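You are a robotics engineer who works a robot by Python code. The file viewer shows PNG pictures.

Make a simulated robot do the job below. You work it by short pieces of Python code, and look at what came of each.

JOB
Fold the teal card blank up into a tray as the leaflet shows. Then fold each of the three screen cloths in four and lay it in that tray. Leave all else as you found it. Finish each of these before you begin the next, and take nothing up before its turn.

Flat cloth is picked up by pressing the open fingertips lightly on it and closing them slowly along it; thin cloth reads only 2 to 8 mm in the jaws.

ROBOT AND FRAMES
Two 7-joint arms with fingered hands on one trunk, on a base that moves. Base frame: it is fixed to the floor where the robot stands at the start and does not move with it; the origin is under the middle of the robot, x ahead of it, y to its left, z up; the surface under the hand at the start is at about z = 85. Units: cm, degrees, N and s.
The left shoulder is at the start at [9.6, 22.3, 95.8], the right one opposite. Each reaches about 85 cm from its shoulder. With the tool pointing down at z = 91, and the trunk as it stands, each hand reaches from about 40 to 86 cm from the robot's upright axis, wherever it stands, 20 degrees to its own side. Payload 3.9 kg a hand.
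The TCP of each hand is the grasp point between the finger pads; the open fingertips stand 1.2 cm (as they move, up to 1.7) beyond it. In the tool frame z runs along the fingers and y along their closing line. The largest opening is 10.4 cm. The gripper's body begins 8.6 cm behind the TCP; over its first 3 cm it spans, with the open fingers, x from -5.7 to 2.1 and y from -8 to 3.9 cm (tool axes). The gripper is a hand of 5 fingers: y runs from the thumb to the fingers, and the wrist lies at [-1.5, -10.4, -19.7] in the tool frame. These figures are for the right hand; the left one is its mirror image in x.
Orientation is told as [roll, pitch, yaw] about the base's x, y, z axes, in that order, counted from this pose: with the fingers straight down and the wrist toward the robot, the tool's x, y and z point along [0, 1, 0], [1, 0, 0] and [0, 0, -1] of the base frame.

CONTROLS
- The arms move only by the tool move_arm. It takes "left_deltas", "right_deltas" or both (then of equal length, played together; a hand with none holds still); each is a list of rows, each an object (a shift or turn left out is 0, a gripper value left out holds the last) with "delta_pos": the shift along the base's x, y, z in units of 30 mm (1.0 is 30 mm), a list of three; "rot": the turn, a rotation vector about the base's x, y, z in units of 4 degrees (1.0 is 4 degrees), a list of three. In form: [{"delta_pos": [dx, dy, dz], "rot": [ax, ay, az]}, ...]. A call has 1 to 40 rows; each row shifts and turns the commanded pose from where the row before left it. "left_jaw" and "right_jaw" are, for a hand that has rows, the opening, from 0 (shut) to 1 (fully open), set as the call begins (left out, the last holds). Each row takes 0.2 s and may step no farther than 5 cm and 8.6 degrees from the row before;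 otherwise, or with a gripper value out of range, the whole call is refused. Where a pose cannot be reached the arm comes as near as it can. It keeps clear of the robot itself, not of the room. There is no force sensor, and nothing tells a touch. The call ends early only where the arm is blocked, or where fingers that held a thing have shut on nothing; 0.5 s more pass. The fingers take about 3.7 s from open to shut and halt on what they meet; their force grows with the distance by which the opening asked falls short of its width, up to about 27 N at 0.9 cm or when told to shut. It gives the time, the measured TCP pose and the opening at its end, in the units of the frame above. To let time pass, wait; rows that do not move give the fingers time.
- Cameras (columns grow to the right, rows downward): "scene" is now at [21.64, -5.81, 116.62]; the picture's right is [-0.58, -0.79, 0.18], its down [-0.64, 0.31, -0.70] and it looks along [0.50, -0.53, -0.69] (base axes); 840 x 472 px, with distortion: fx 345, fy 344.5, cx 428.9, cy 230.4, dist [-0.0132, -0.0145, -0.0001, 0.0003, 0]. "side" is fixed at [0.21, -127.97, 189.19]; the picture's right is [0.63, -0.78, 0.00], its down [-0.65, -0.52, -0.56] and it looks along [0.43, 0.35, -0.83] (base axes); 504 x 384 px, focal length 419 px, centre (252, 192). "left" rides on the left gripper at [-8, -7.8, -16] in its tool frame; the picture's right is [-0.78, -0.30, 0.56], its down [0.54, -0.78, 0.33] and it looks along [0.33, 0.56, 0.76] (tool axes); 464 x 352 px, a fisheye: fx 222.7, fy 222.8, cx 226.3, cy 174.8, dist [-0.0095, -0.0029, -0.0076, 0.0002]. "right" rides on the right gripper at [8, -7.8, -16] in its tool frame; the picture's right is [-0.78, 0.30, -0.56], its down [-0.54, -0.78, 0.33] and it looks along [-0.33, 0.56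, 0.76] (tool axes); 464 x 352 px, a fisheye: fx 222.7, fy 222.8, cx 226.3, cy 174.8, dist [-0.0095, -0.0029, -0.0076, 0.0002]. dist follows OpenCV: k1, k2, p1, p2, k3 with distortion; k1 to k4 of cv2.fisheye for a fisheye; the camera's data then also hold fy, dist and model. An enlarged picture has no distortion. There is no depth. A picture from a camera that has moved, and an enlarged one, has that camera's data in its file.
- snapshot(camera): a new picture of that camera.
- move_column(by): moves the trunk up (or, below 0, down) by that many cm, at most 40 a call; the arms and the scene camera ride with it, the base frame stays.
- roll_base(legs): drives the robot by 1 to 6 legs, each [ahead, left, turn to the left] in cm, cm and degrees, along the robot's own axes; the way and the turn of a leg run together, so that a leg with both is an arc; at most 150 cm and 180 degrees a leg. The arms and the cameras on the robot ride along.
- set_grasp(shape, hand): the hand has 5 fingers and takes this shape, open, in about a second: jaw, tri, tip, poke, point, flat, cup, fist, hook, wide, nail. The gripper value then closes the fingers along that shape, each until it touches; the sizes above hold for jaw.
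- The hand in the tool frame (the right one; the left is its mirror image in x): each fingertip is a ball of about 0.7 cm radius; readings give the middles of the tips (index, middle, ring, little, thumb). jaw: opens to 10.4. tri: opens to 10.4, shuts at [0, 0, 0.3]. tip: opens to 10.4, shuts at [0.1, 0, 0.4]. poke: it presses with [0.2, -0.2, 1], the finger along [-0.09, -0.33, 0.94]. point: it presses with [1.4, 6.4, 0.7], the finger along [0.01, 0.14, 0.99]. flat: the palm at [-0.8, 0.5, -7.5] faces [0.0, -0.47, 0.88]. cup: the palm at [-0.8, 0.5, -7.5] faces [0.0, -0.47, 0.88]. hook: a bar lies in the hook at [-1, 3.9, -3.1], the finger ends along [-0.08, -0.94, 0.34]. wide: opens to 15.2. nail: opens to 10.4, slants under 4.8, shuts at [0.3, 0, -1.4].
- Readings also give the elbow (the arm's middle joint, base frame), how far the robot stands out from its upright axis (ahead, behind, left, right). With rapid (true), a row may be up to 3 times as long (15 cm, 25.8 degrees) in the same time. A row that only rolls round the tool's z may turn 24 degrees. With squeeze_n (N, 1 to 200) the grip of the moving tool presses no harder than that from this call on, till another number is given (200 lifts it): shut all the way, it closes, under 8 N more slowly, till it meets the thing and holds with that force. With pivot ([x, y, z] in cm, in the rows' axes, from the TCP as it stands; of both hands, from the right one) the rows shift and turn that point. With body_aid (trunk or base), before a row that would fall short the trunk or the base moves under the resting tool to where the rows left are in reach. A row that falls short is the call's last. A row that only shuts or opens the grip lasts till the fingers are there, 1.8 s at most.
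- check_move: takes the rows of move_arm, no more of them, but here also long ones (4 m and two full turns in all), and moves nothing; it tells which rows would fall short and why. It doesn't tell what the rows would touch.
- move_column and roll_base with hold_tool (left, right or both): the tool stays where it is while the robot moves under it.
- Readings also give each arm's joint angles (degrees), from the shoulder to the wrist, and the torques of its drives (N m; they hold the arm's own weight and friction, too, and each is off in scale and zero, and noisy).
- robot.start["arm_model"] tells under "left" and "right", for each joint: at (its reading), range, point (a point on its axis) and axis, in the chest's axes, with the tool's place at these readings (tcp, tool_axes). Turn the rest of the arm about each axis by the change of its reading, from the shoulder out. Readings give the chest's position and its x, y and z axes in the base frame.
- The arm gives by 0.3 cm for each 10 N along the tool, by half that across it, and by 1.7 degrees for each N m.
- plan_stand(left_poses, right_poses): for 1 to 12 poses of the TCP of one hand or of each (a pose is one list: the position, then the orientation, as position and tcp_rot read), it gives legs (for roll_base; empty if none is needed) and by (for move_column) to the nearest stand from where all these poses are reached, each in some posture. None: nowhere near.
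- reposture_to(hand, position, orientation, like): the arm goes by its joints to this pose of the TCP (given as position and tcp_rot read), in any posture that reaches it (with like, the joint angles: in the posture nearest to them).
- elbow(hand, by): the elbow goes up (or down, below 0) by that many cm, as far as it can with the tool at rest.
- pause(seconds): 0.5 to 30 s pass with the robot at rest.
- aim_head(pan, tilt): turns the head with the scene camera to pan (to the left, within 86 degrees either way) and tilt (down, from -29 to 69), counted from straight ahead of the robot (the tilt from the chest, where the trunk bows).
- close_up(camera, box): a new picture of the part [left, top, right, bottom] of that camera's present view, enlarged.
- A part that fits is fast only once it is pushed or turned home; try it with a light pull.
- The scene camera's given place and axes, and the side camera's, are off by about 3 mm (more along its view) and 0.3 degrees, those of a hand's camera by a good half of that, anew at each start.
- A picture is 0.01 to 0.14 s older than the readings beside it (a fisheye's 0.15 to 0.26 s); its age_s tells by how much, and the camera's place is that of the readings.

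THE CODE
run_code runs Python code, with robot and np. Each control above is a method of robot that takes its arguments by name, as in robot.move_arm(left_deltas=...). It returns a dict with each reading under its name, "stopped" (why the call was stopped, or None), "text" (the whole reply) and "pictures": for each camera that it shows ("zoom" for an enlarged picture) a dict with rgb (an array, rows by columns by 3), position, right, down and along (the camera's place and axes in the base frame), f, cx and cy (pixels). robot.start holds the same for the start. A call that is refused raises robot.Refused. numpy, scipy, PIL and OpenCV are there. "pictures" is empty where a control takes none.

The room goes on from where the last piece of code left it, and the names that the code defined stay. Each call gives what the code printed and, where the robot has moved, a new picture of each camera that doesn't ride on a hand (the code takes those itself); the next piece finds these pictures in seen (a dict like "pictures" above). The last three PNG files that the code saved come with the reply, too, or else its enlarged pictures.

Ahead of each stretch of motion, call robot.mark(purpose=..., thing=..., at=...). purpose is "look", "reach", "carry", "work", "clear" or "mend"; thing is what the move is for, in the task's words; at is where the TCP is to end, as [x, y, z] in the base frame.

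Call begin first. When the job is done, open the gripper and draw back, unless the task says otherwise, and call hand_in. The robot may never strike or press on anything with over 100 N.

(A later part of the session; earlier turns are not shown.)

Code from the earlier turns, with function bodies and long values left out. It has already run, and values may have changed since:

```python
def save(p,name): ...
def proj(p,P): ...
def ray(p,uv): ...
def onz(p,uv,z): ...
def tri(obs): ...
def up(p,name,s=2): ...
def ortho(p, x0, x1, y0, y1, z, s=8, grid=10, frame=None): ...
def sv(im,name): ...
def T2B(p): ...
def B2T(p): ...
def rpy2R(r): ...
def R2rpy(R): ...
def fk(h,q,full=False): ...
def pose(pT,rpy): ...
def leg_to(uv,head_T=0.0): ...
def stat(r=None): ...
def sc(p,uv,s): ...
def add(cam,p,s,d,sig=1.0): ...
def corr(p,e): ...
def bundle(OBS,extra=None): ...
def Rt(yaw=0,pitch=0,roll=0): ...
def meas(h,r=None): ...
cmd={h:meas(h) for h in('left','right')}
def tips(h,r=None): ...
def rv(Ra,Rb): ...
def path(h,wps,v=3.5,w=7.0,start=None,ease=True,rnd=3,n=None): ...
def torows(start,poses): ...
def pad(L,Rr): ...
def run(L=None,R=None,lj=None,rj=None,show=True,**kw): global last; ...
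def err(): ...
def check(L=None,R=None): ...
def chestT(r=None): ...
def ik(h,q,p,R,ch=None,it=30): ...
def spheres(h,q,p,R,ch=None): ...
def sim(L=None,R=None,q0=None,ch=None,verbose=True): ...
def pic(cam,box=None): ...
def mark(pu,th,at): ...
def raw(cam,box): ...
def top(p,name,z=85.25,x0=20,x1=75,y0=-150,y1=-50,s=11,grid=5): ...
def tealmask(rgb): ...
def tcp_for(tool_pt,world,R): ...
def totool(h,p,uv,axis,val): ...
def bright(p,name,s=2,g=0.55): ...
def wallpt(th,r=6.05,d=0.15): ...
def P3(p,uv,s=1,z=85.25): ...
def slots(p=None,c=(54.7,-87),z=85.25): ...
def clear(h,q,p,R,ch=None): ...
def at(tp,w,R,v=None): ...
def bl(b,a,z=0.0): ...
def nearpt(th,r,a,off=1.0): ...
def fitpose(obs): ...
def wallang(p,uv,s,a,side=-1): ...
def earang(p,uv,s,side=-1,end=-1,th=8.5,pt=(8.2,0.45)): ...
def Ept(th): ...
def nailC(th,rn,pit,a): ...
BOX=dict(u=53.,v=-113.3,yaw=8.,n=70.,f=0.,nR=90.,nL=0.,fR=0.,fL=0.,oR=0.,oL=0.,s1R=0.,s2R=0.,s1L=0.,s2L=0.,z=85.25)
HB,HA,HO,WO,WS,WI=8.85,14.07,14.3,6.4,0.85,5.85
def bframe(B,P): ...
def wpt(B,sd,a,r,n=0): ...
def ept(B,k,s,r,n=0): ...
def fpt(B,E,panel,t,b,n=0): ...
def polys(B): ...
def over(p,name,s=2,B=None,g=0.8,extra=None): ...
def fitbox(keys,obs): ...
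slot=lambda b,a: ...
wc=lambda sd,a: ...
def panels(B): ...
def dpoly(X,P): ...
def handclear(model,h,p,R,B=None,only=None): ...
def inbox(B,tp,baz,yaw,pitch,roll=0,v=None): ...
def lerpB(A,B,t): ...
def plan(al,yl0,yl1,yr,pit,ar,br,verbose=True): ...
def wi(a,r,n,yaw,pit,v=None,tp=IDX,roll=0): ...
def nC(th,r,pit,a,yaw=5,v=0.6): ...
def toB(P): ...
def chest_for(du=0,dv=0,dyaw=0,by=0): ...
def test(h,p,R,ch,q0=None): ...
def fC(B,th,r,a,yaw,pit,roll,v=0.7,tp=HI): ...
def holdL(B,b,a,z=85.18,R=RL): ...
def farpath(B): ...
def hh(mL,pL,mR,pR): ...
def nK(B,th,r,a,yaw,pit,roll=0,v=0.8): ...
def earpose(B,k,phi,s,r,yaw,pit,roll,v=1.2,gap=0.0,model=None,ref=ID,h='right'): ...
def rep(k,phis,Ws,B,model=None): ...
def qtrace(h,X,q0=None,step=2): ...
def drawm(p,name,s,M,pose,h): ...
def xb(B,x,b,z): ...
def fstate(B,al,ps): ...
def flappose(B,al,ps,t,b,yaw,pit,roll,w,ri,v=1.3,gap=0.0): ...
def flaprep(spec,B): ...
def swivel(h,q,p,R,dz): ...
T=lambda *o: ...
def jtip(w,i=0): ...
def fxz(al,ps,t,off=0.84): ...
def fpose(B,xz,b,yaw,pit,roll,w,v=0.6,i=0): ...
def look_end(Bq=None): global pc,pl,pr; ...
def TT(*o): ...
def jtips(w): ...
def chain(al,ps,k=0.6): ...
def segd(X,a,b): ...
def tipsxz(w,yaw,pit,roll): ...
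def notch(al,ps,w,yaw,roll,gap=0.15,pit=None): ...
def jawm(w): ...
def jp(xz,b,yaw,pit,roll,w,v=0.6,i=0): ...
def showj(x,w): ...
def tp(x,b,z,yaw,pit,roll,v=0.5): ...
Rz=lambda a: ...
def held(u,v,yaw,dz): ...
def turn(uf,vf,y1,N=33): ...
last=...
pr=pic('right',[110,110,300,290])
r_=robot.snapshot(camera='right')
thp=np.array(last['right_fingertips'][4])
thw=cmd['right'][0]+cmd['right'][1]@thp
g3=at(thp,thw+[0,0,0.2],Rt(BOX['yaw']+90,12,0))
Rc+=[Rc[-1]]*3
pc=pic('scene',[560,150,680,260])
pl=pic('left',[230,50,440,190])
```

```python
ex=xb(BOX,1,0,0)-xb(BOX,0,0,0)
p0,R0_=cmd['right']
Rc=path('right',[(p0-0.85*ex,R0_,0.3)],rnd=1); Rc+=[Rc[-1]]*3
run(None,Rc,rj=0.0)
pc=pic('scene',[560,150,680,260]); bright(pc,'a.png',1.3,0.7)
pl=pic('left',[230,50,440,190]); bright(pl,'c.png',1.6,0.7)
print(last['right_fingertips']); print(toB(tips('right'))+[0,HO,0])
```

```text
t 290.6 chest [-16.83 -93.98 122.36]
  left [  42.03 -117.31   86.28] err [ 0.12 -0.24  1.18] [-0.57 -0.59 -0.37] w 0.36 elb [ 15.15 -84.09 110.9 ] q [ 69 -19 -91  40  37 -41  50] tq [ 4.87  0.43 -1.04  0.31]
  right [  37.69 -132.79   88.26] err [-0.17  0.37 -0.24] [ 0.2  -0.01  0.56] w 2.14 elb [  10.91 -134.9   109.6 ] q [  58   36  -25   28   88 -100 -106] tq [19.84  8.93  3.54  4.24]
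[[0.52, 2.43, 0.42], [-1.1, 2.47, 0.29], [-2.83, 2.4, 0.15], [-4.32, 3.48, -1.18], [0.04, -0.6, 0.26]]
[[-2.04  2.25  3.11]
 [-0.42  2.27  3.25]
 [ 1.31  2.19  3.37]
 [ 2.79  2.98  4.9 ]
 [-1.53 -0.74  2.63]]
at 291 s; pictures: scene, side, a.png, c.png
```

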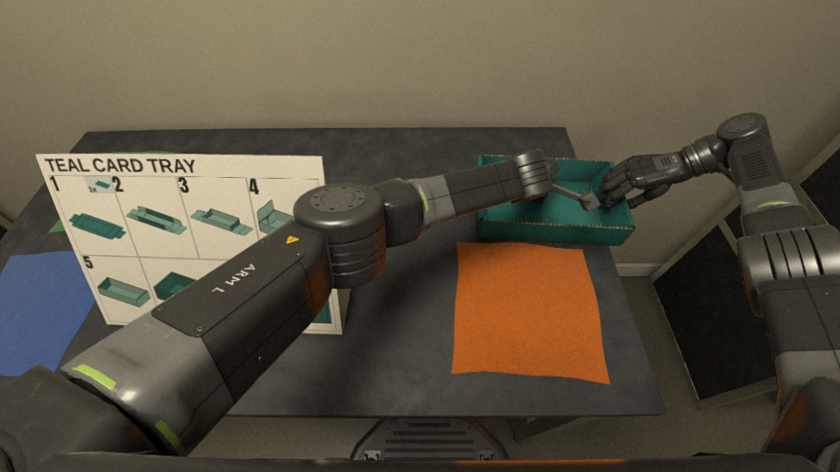

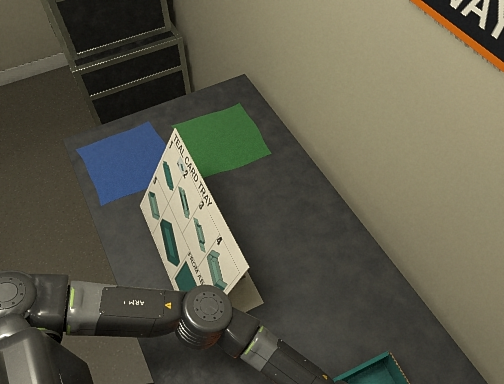

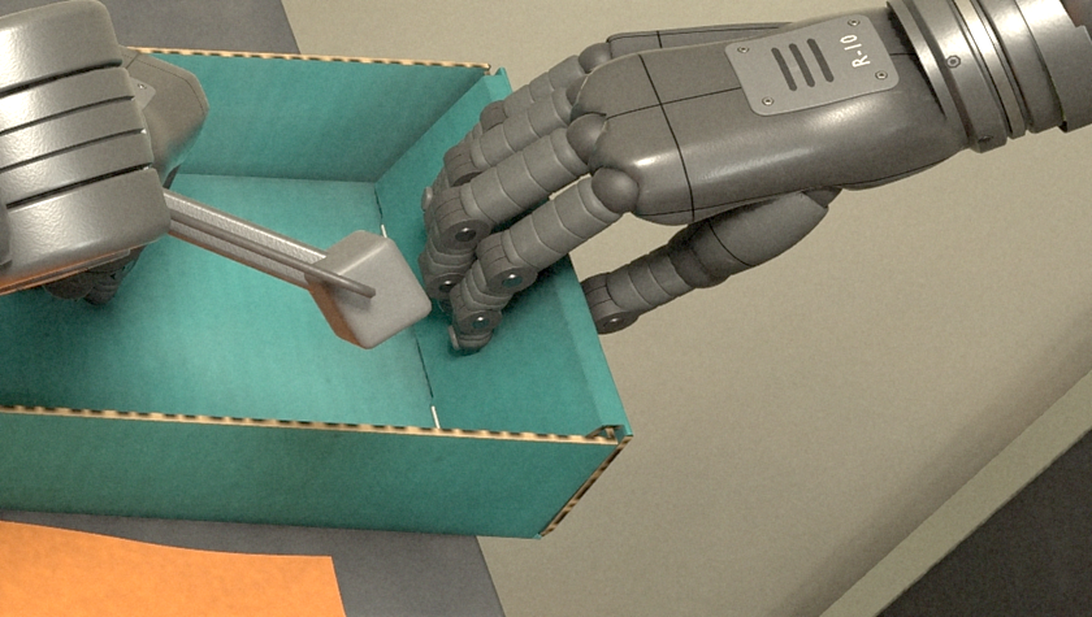

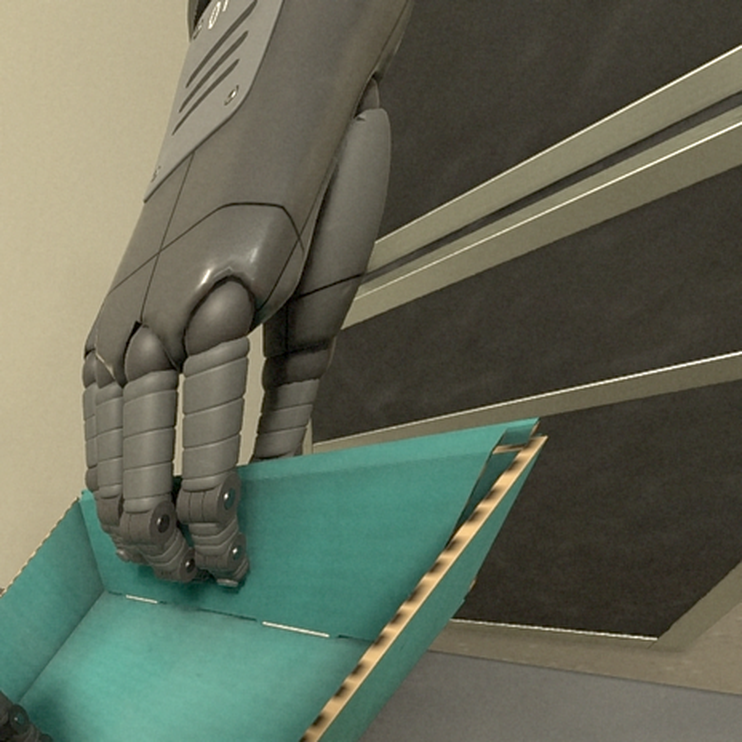

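```python
pc=pic('scene',[600,205,640,245]); bright(pc,'a.png',1.6,0.7)
pl=pic('left',[290,85,390,175]); bright(pl,'c.png',2.2,0.7)
pr=pic('right',[140,125,200,195]); bright(pr,'b.png',1.8,0.7)
```

```text
at 291 s; pictures: a.png, c.png, b.png
```

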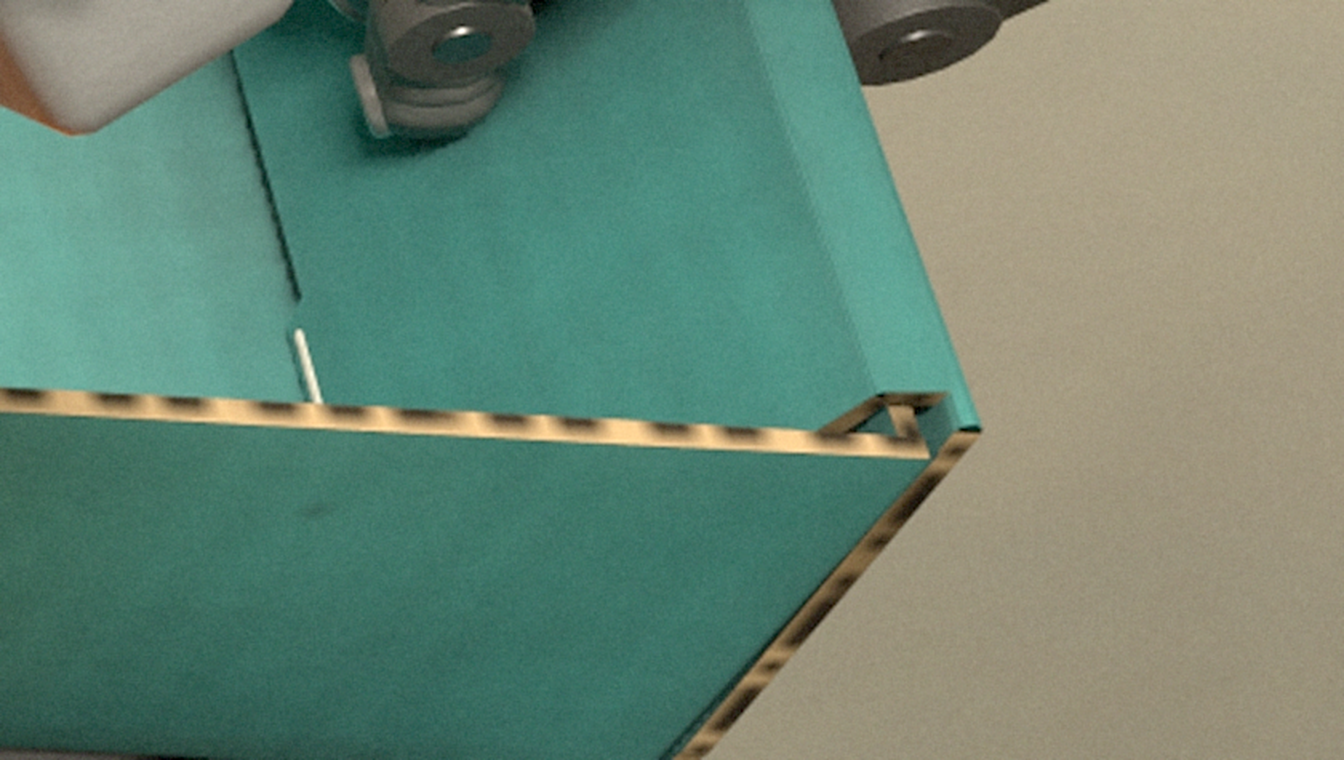

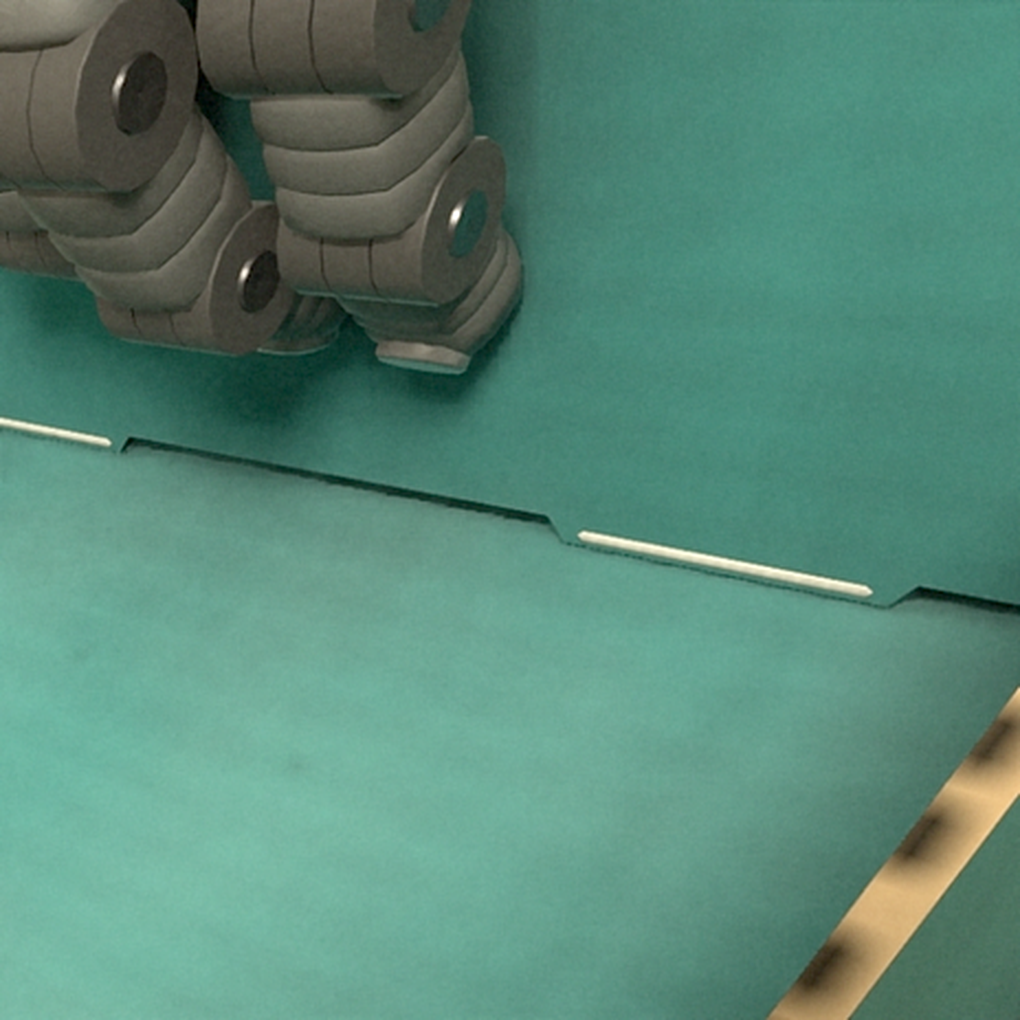

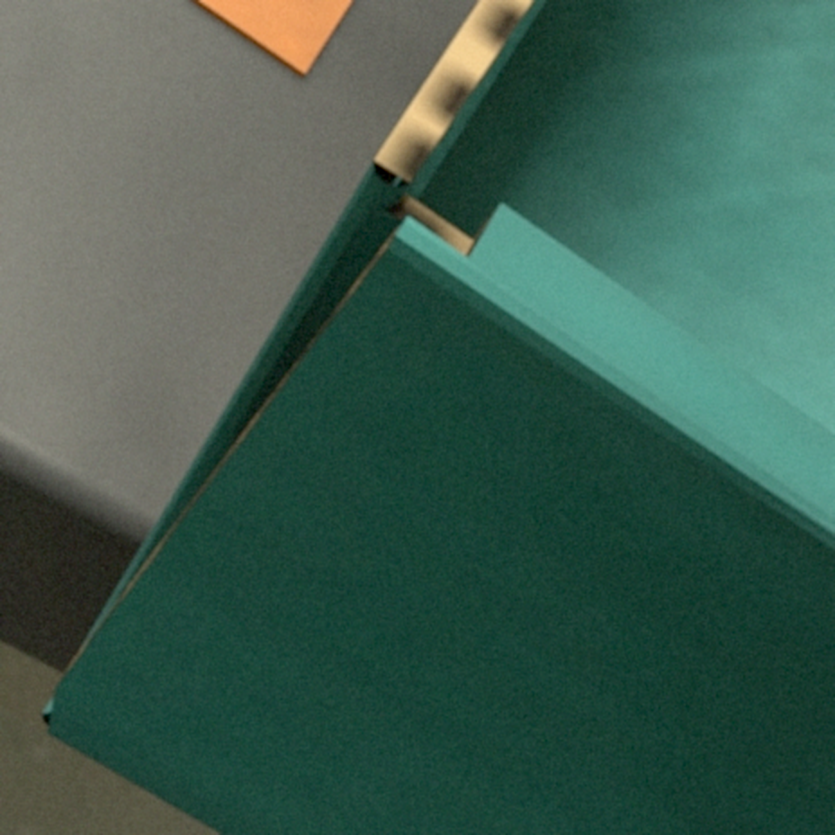

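```python
print('strip end',T((pc,(299,331),1.6),(pl,(582,536),2.2)))
print('tab shoulder',T((pc,(301,298),1.6),(pl,(548,516),2.2)))
print('spine inner corner',T((pc,(880,394),1.6),(pr,(501,204),1.8)),'spine notch',T((pc,(946,392),1.6),(pr,(470,255),1.8)),'outer top',T((pc,(980,430),1.6),(pr,(396,235),1.8)),'wall top outer corner',T((pc,(929,458),1.6),(pr,(374,162),1.8)))
print('on floor', toB(P3(pl,(565,543),2.2,85.25))+[0,HO,0], toB(P3(pc,(291,331),1.6,85.25))+[0,HO,0])
print('outer bottom corner',toB(P3(pr,(50,730),1.8,85.0))+[0,HO,0])
print(last['right_joint torques'])
```

```text
strip end (array([-2.87,  2.45, -0.5 ]), array([0.01, 0.01]))
tab shoulder (array([-2.42,  2.33, -0.46]), array([0.01, 0.01]))
spine inner corner (array([-8.58,  0.73,  6.2 ]), array([0.01, 0.01])) spine notch (array([-8.57,  0.13,  6.27]), array([0., 0.])) outer top (array([-9.  , -0.08,  6.25]), array([0.01, 0.01])) wall top outer corner (array([-9.32,  0.44,  6.16]), array([0., 0.]))
on floor [[-3.03  2.92  0.  ]] [[-3.27  2.81  0.  ]]
outer bottom corner [[-8.85  0.08 -0.25]]
[19.84, 8.93, 3.54, 4.24, 0.84, -0.2, 0.14]
at 291 s; pictures: none, as the robot has not moved
```

```python
mark('mend','teal card blank (inner wall of the second end)',tp(0.5,-1.6,2.3,90,8,0)[0])
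g=tp(1.2,-1.6,2.15,90,-2,0)
Rc=[cmd['right']]+path('right',[(g[0],g[1],0.45)],w=3.5,rnd=1); print(len(Rc))
run(None,Rc,rj=0.28)
pc=pic('scene',[560,150,680,260]); bright(pc,'a.png',1.3,0.7)
pl=pic('left',[230,50,440,190]); bright(pl,'c.png',1.6,0.7)
print(last['right_fingertips']); print(toB(tips('right'))+[0,HO,0])
```

```text
6
t 293.0 chest [-16.96 -94.11 122.29]
  left [  42.02 -117.28   86.28] err [ 0.11 -0.21  1.18] [-0.4  -0.69 -0.24] w 0.37 elb [ 15.2  -83.95 110.9 ] q [ 69 -19 -91  40  37 -41  50] tq [ 4.26 -0.17 -0.82  2.48]
  right [  37.76 -131.72   87.57] err [-0.22 -0.33  0.27] [-0.24 -0.58 -0.12] w 2.96 elb [   8.59 -136.33  107.7 ] q [ 53  40 -31  50  83 -93 -91] tq [13.09  1.99  2.7   4.31]
[[0.64, 2.67, 0.26], [-1.11, 2.79, 0.27], [-2.83, 2.4, 0.15], [-4.19, 2.18, -1.22], [0.06, -1.54, 0.34]]
[[-2.13  3.51  1.95]
 [-0.38  3.63  1.95]
 [ 1.34  3.24  2.11]
 [ 2.68  3.07  3.5 ]
 [-1.56 -0.7   2.04]]
at 293 s; pictures: scene, side, a.png, c.png
```

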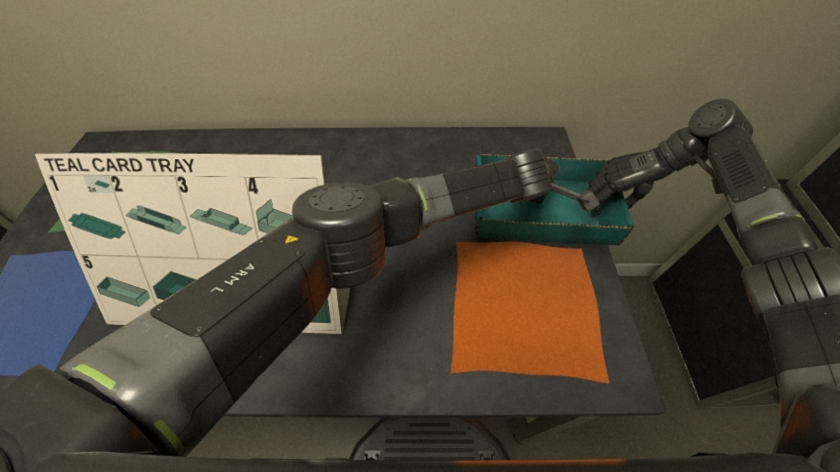

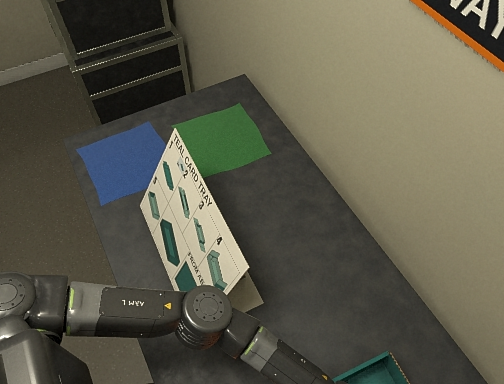

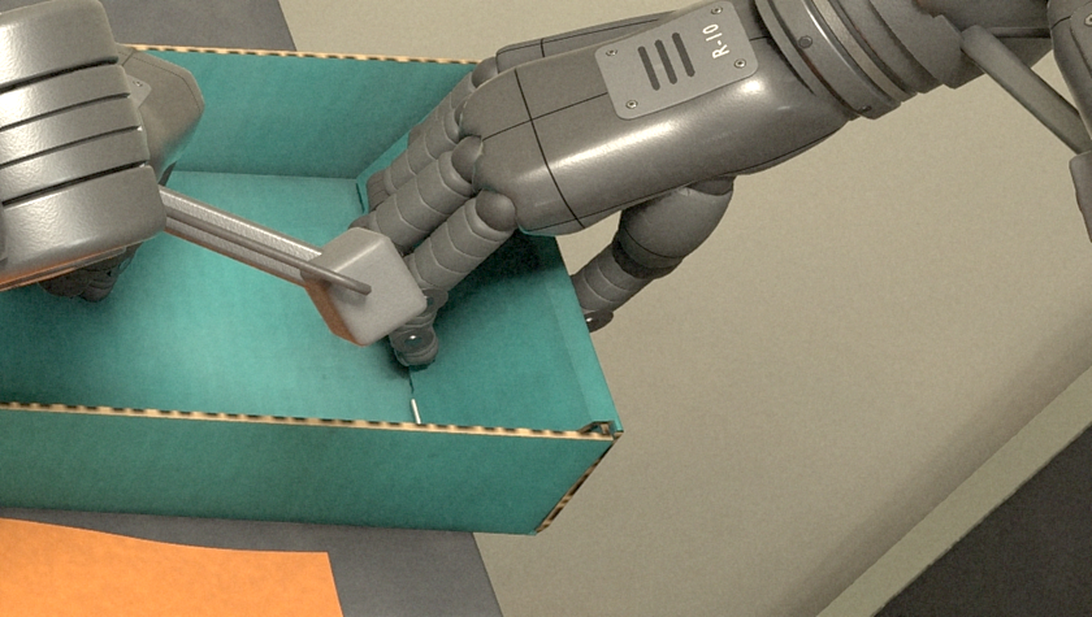

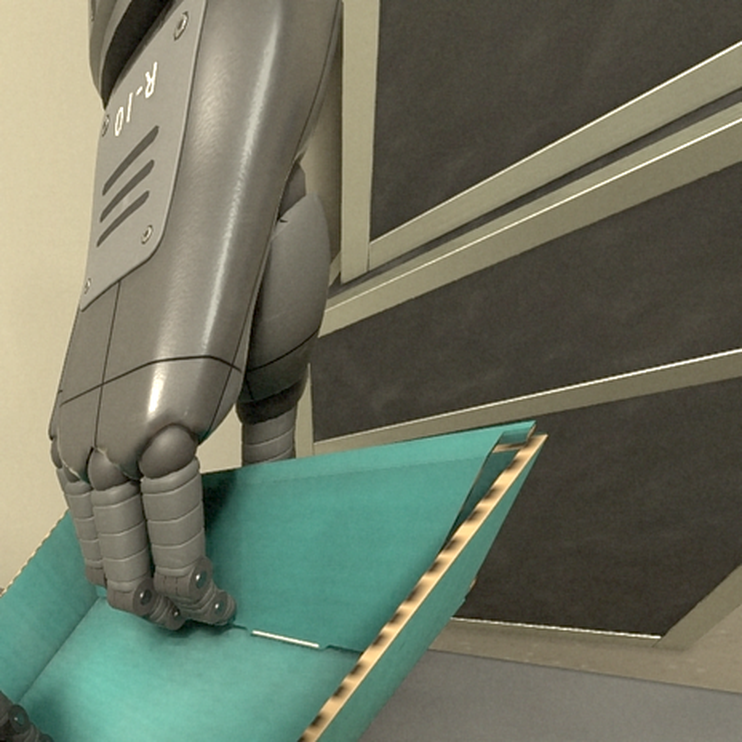

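```python
mark('work','teal card blank (inner wall of the second end)',tp(-0.1,-1.6,2.6,90,7,0)[0])
g1=tp(0.5,-1.6,2.3,90,0,0); g=tp(-0.15,-1.6,2.7,90,7,0)
Rc=path('right',[(g1[0],g1[1],0.4),(g[0],g[1],0.18)],w=2,rnd=1); Rc+=[Rc[-1]]*3; print(len(Rc))
run(None,Rc,rj=0.0)
pc=pic('scene',[560,150,680,260]); bright(pc,'a.png',1.3,0.7)
pl=pic('left',[230,50,440,190]); bright(pl,'c.png',1.6,0.7)
print(last['right_fingertips']); print(toB(tips('right'))+[0,HO,0])
```

```text
10
t 295.6 chest [-16.83 -94.1  122.28]
  left [  42.02 -117.32   86.25] err [ 0.11 -0.24  1.15] [-0.35 -0.61 -0.34] w 0.44 elb [ 15.2  -83.95 110.9 ] q [ 69 -19 -92  40  37 -41  50] tq [ 5.17 -0.08 -0.56  0.39]
  right [  37.64 -132.72   87.53] err [-0.25  0.02 -0.32] [0.01 0.2  0.18] w 1.09 elb [   9.7  -135.64  108.59] q [  56   38  -28   36   88  -97 -100] tq [21.37  6.47  4.89  5.39]
[[0.56, 1.48, 0.43], [-1.04, 1.51, 0.32], [-2.68, 1.66, -0.09], [-4.16, 1.67, -1.17], [-0.03, -0.36, 0.08]]
[[-2.12  1.37  2.04]
 [-0.52  1.39  2.14]
 [ 1.12  1.49  2.56]
 [ 2.61  1.38  3.63]
 [-1.52 -0.5   2.16]]
at 296 s; pictures: scene, side, a.png, c.png
```

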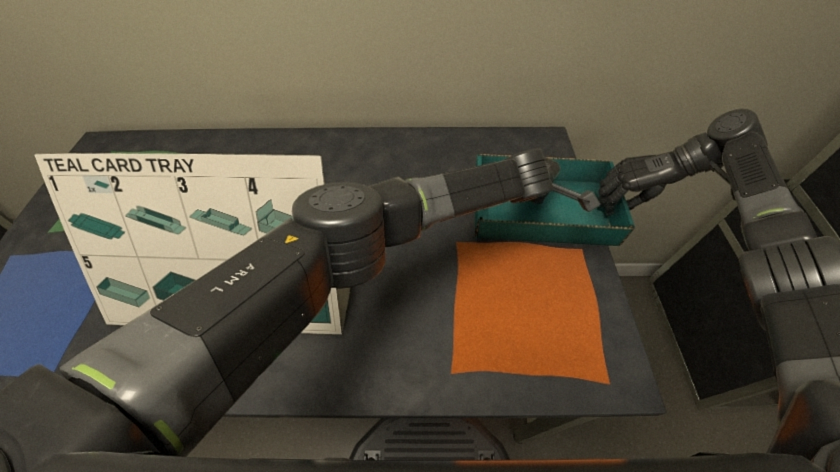

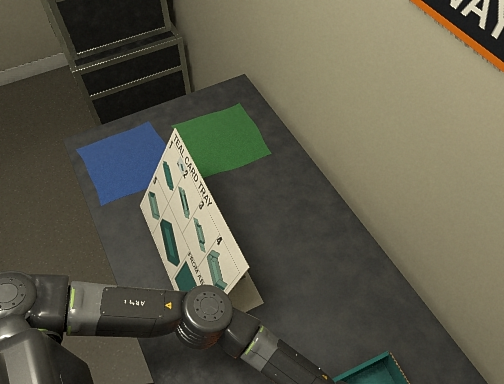

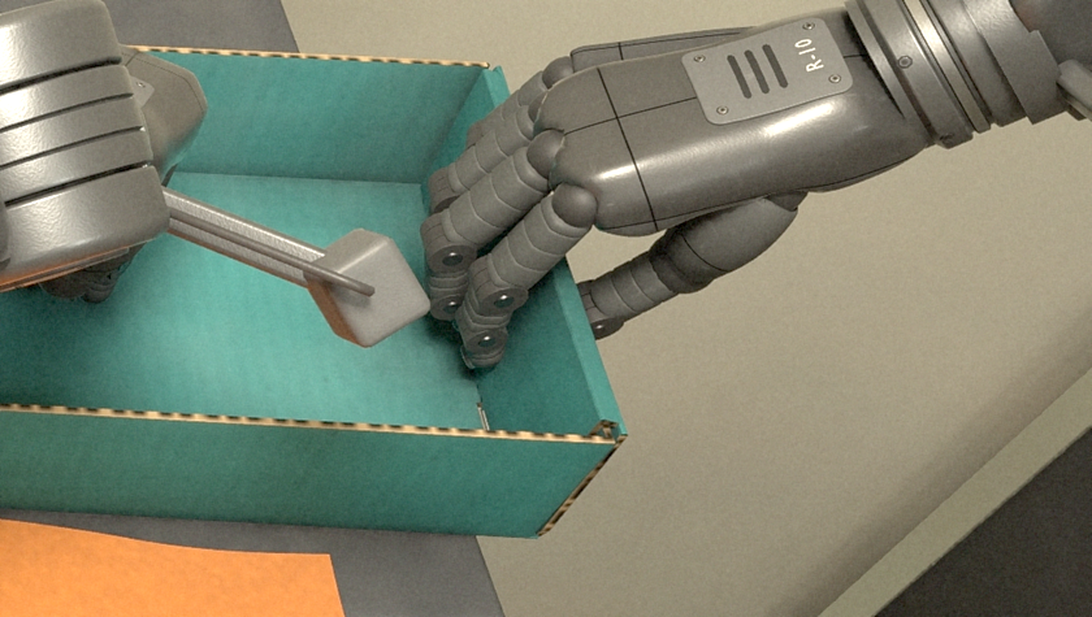

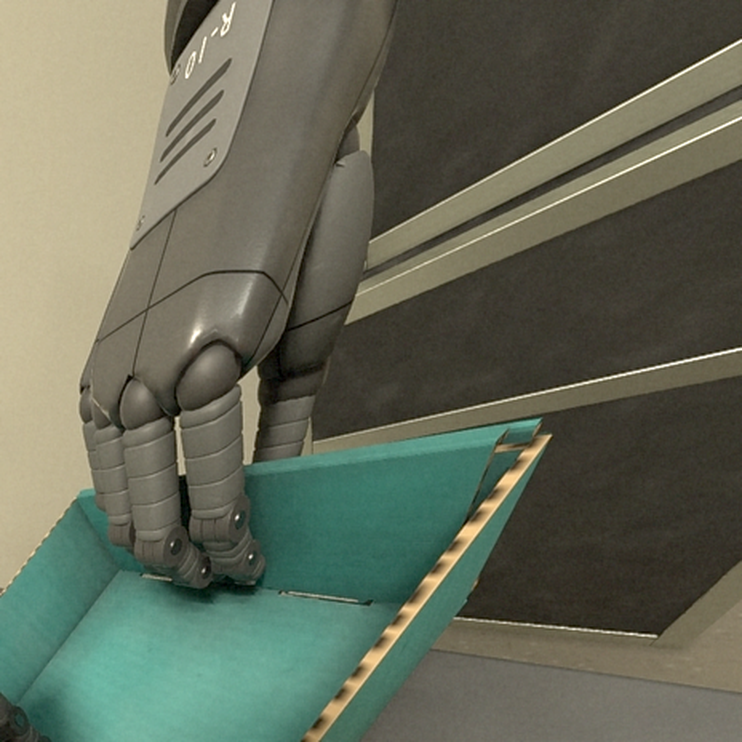

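```python
g=tp(-0.05,-1.6,1.9,90,-2,0)
Rc=path('right',[(g[0],g[1],0.25)],w=2.3,rnd=1); Rc+=[Rc[-1]]*1; print(len(Rc))
run(None,Rc,rj=0.0)
pc=pic('scene',[600,195,645,245]); bright(pc,'a.png',1.5,0.7)
pl=pic('left',[265,105,375,175]); bright(pl,'c.png',2.2,0.7)
pr=pic('right',[110,110,300,290]); bright(pr,'b.png',1.8,0.7)
print(last['right_fingertips']); print(toB(tips('right'))+[0,HO,0])
```

```text
5
t 296.8 chest [-16.97 -94.04 122.29]
  left [  41.98 -117.28   86.25] err [ 0.08 -0.2   1.15] [-0.32 -0.74 -0.32] w 0.46 elb [ 15.24 -84.05 110.9 ] q [ 69 -19 -92  40  37 -41  50] tq [ 5.25 -0.21 -0.67  1.31]
  right [  37.65 -132.65   87.49] err [-0.25 -0.02  0.44] [ 0.48 -0.33  0.27] w 1.12 elb [   8.86 -136.21  108.1 ] q [ 54  40 -31  46  83 -94 -94] tq [13.64  4.58  2.87  3.18]
[[0.56, 1.48, 0.43], [-1.08, 1.4, 0.17], [-2.73, 1.56, -0.16], [-4.21, 1.46, -1.2], [-0.03, -0.36, 0.08]]
[[-2.12  1.38  1.77]
 [-0.48  1.32  2.04]
 [ 1.17  1.49  2.37]
 [ 2.64  1.43  3.42]
 [-1.52 -0.45  2.17]]
at 297 s; pictures: scene, side, a.png, c.png, b.png
```

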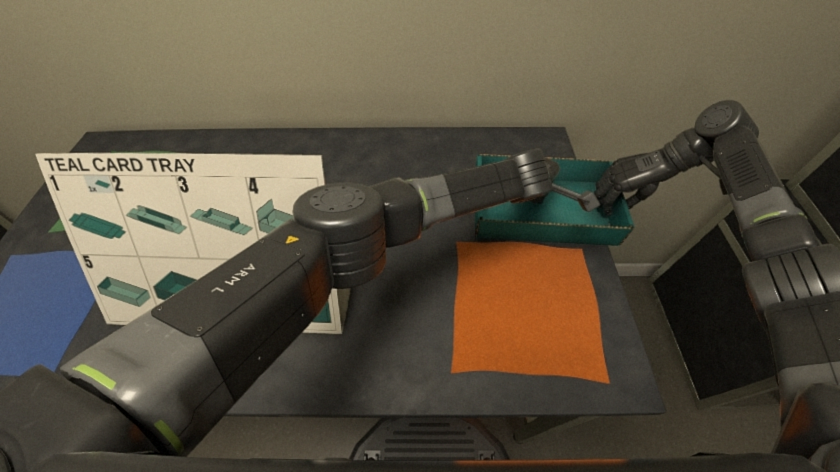

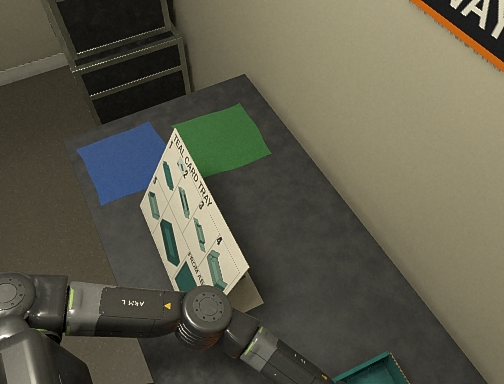

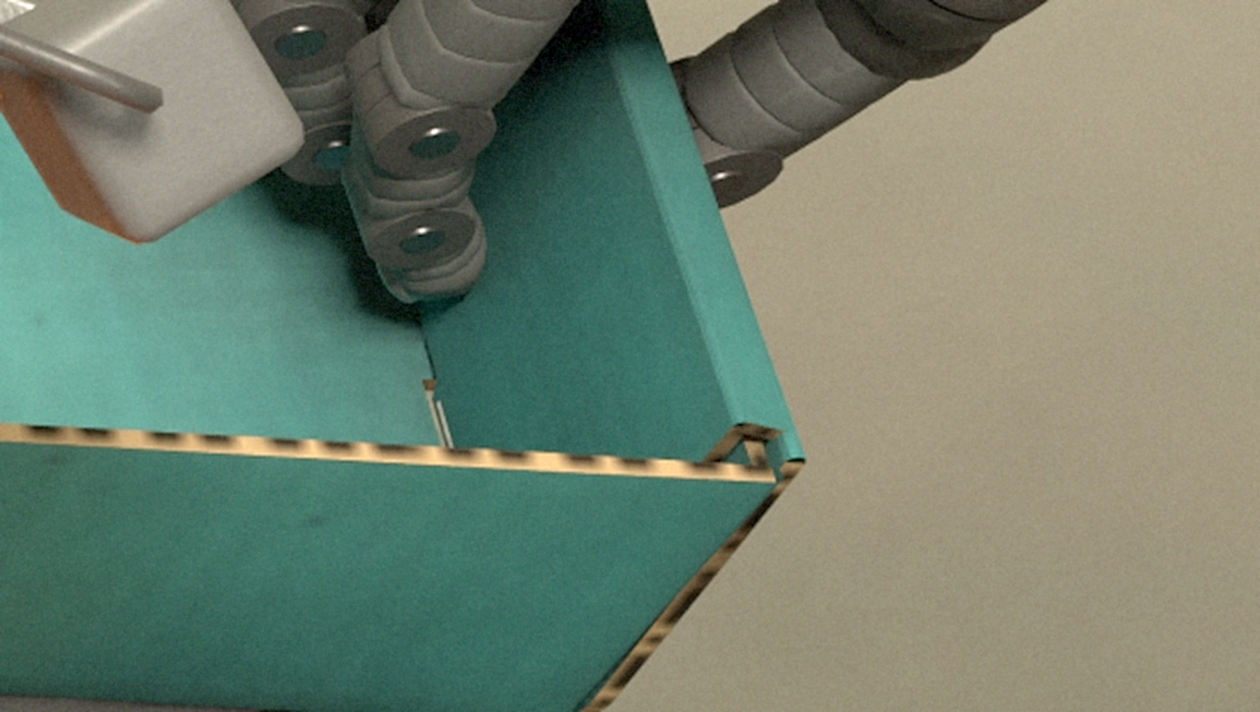

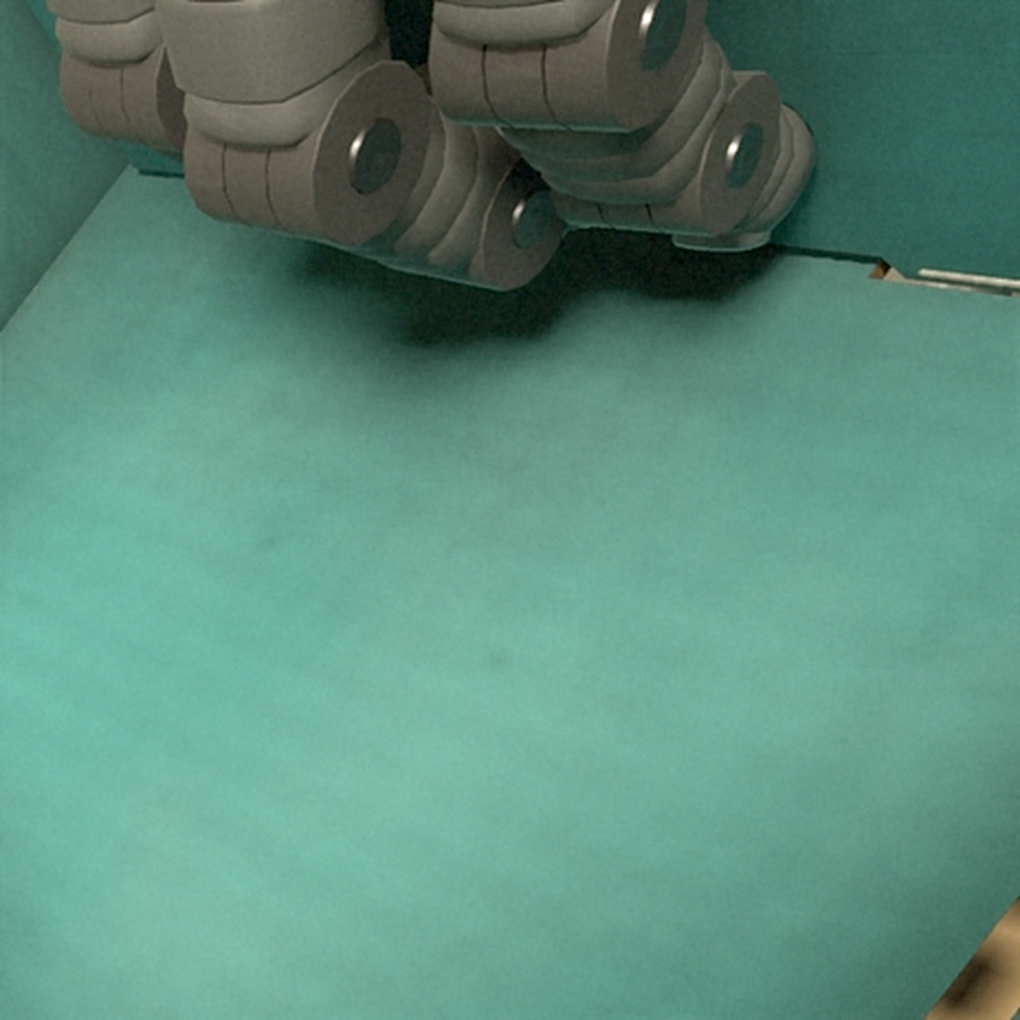

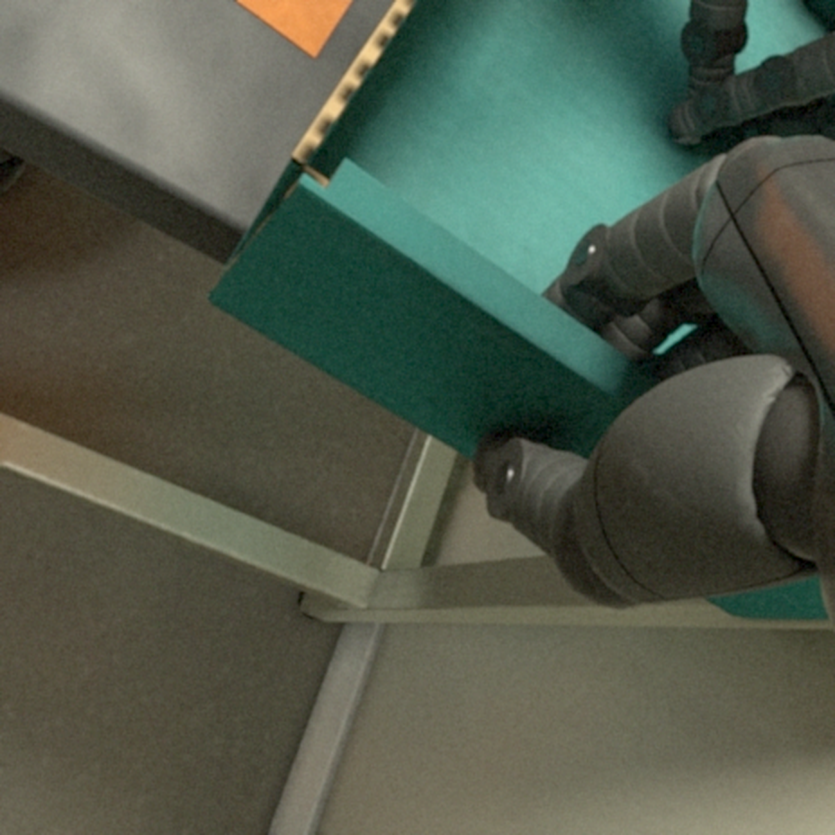

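```python
print(last['text'][:1500])
pc=pic('scene',[600,205,640,245]); bright(pc,'a.png',1.6,0.7)
pl=pic('left',[320,115,385,160]); bright(pl,'c.png',2.2,0.7)
pr=pic('right',[150,125,210,195]); bright(pr,'b.png',1.8,0.7)
```

```text
time: 296.8
left_position: [24.99, -146.65, 86.25]
left_tcp_rot: [0.1, -9.8, -53.4]
left_width: 0.46
left_shape: jaw
left_fingertips: [[-0.84, -0.06, 0.36], [1.19, 0.06, 0.24], [2.75, 0.35, 0.01], [4.29, 0.63, -1.22], [0.22, -0.16, -0.52]]
left_joint angles: [68.6, -19.0, -91.5, 40.1, 37.1, -41.0, 49.9]
left_joint torques: [5.25, -0.21, -0.67, 1.31, 0.86, -1.67, -0.07]
left_elbow: [13.4, -105.6, 110.9]
right_position: [14.98, -159.1, 87.49]
right_tcp_rot: [-0.3, 1.5, 63.3]
right_width: 1.12
right_shape: jaw
right_fingertips: [[0.56, 1.48, 0.43], [-1.08, 1.4, 0.17], [-2.73, 1.56, -0.16], [-4.21, 1.46, -1.2], [-0.03, -0.36, 0.08]]
right_joint angles: [53.5, 39.8, -31.0, 46.2, 83.2, -94.2, -93.6]
right_joint torques: [13.64, 4.58, 2.87, 3.18, 0.46, 0.4, 0.01]
right_elbow: [-12.9, -151.1, 108.1]
right joints allow a turn about the tool's z of: [250.0, -20.0]
trunk travel left (down, up): [-33.7, 5.4]
robot x, y, heading: [-17.5, -103.0, -22.7]
stands out: [61.0, 34.0, 29.0, 54.0]
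chest position: [-20.15, -102.18, 122.29]
chest axes: [[0.9208, -0.3898, -0.011], [0.3899, 0.9209, 0.0016], [0.0095, -0.0058, 0.9999]]
head pan, tilt: [0.0, 54.0]
at 297 s; pictures: a.png, c.png, b.png
```

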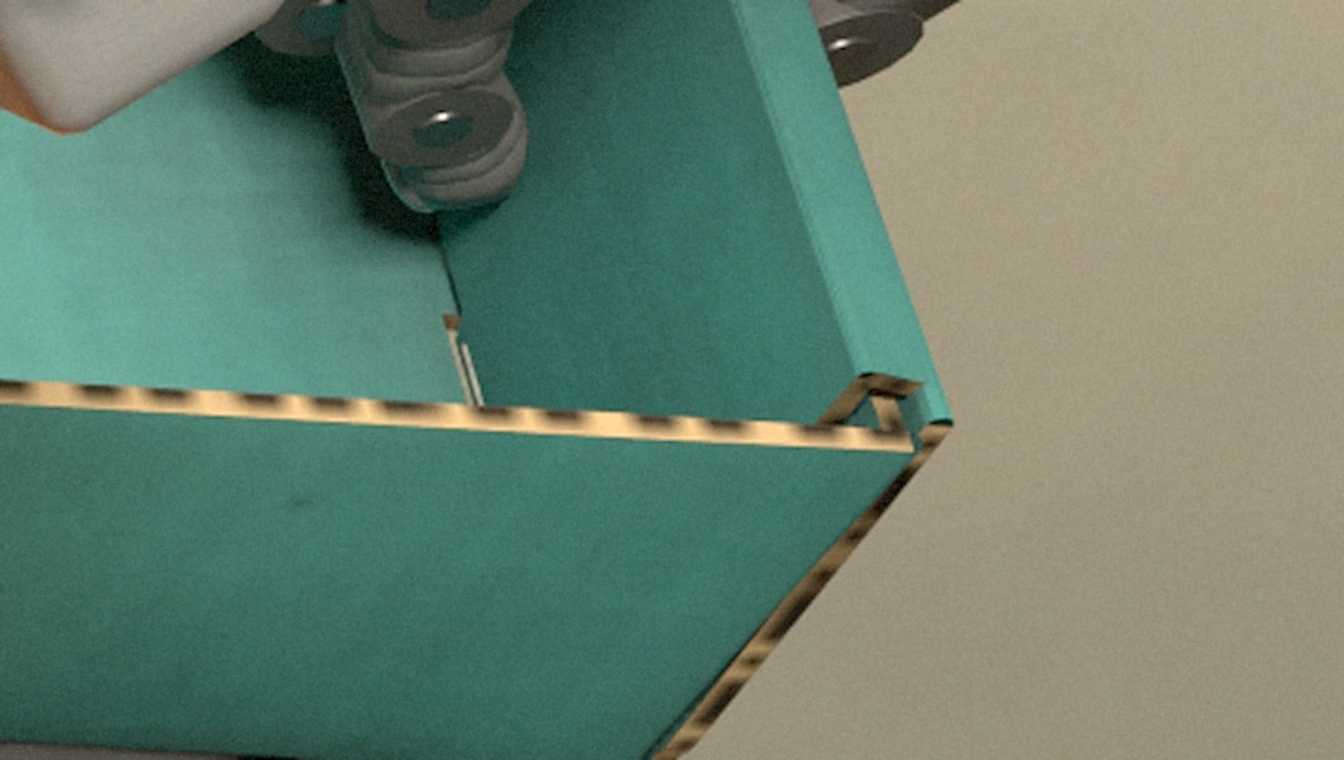

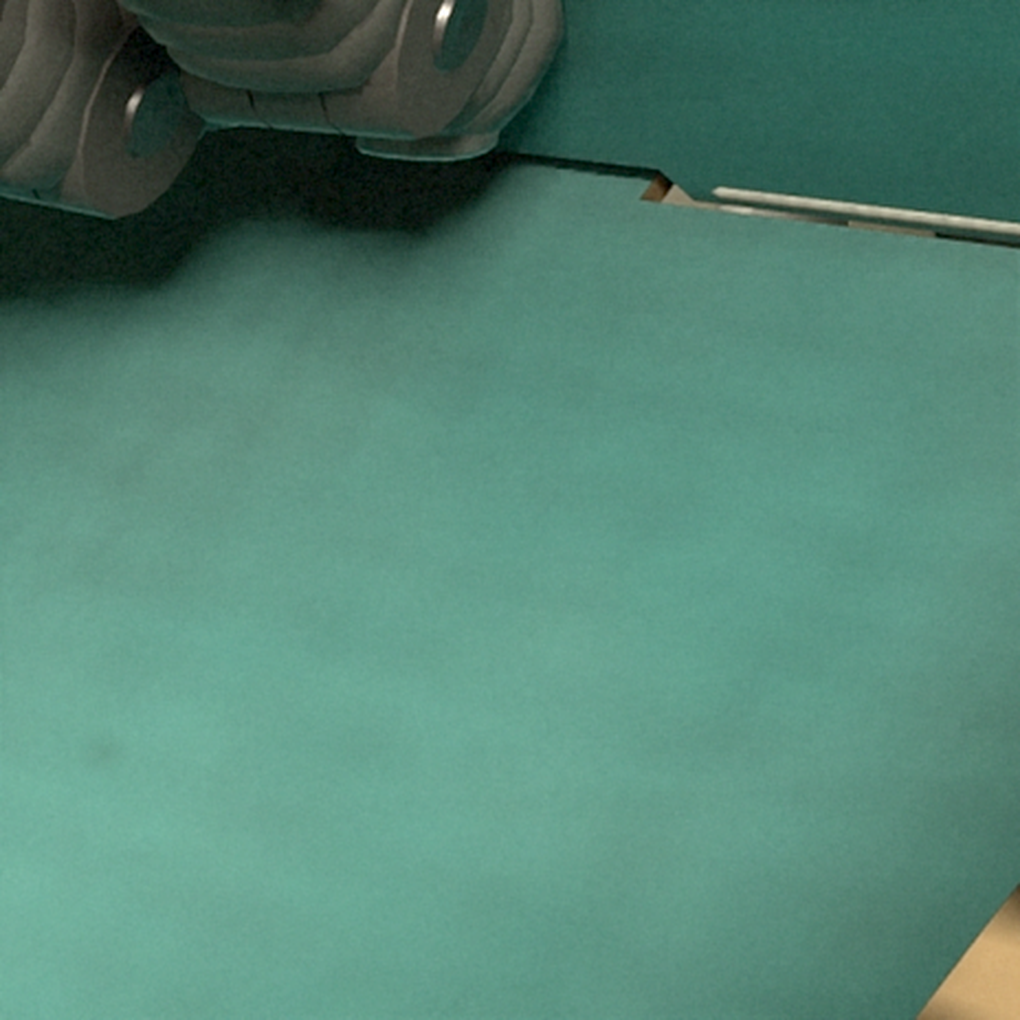

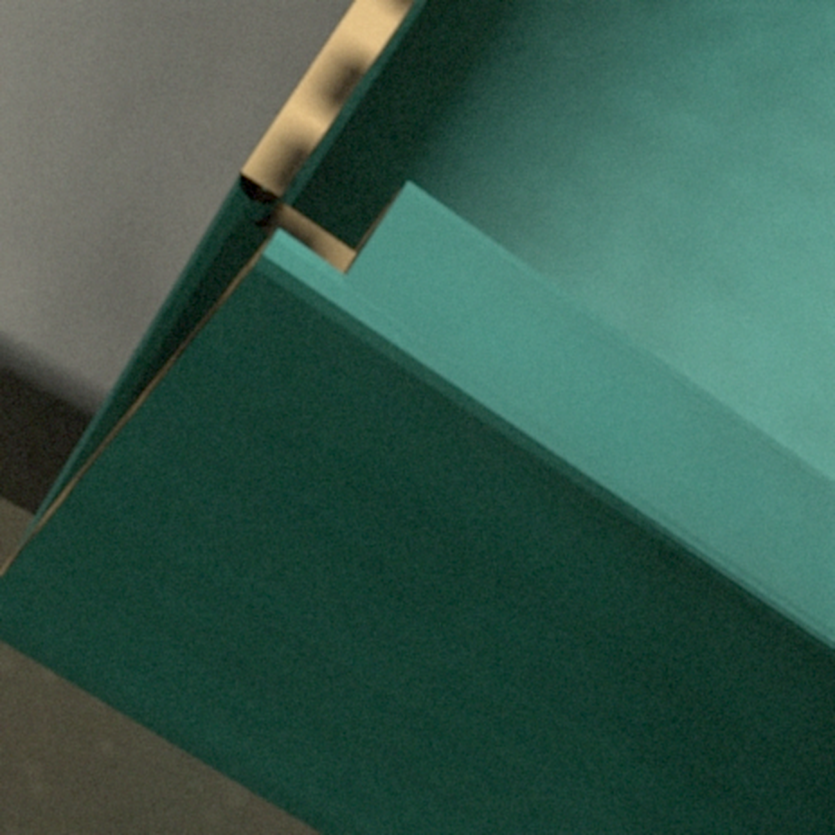

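```python
print('spine inner corner',T((pc,(866,373),1.6),(pr,(407,181),1.8)),'spine notch',T((pc,(921,381),1.6),(pr,(347,272),1.8)),'outer top',T((pc,(951,421),1.6),(pr,(261,255),1.8)),'wall top outer corner',T((pc,(913,451),1.6),(pr,(241,175),1.8)))
pcL=pic('scene',[465,205,505,245]); bright(pcL,'a.png',1.4,0.6)
psL=pic('side',[365,345,405,380]); bright(psL,'b.png',1.6,0.6)
prf=pic('right'); bright(prf,'c.png',2.2,0.6)
```

```text
spine inner corner (array([-8.69,  0.93,  6.46]), array([0., 0.])) spine notch (array([-8.67,  0.32,  6.32]), array([0.03, 0.03])) outer top (array([-9.1 ,  0.13,  6.27]), array([0.02, 0.02])) wall top outer corner (array([-9.41,  0.53,  6.17]), array([0.01, 0.01]))
at 297 s; pictures: a.png, b.png, c.png
```

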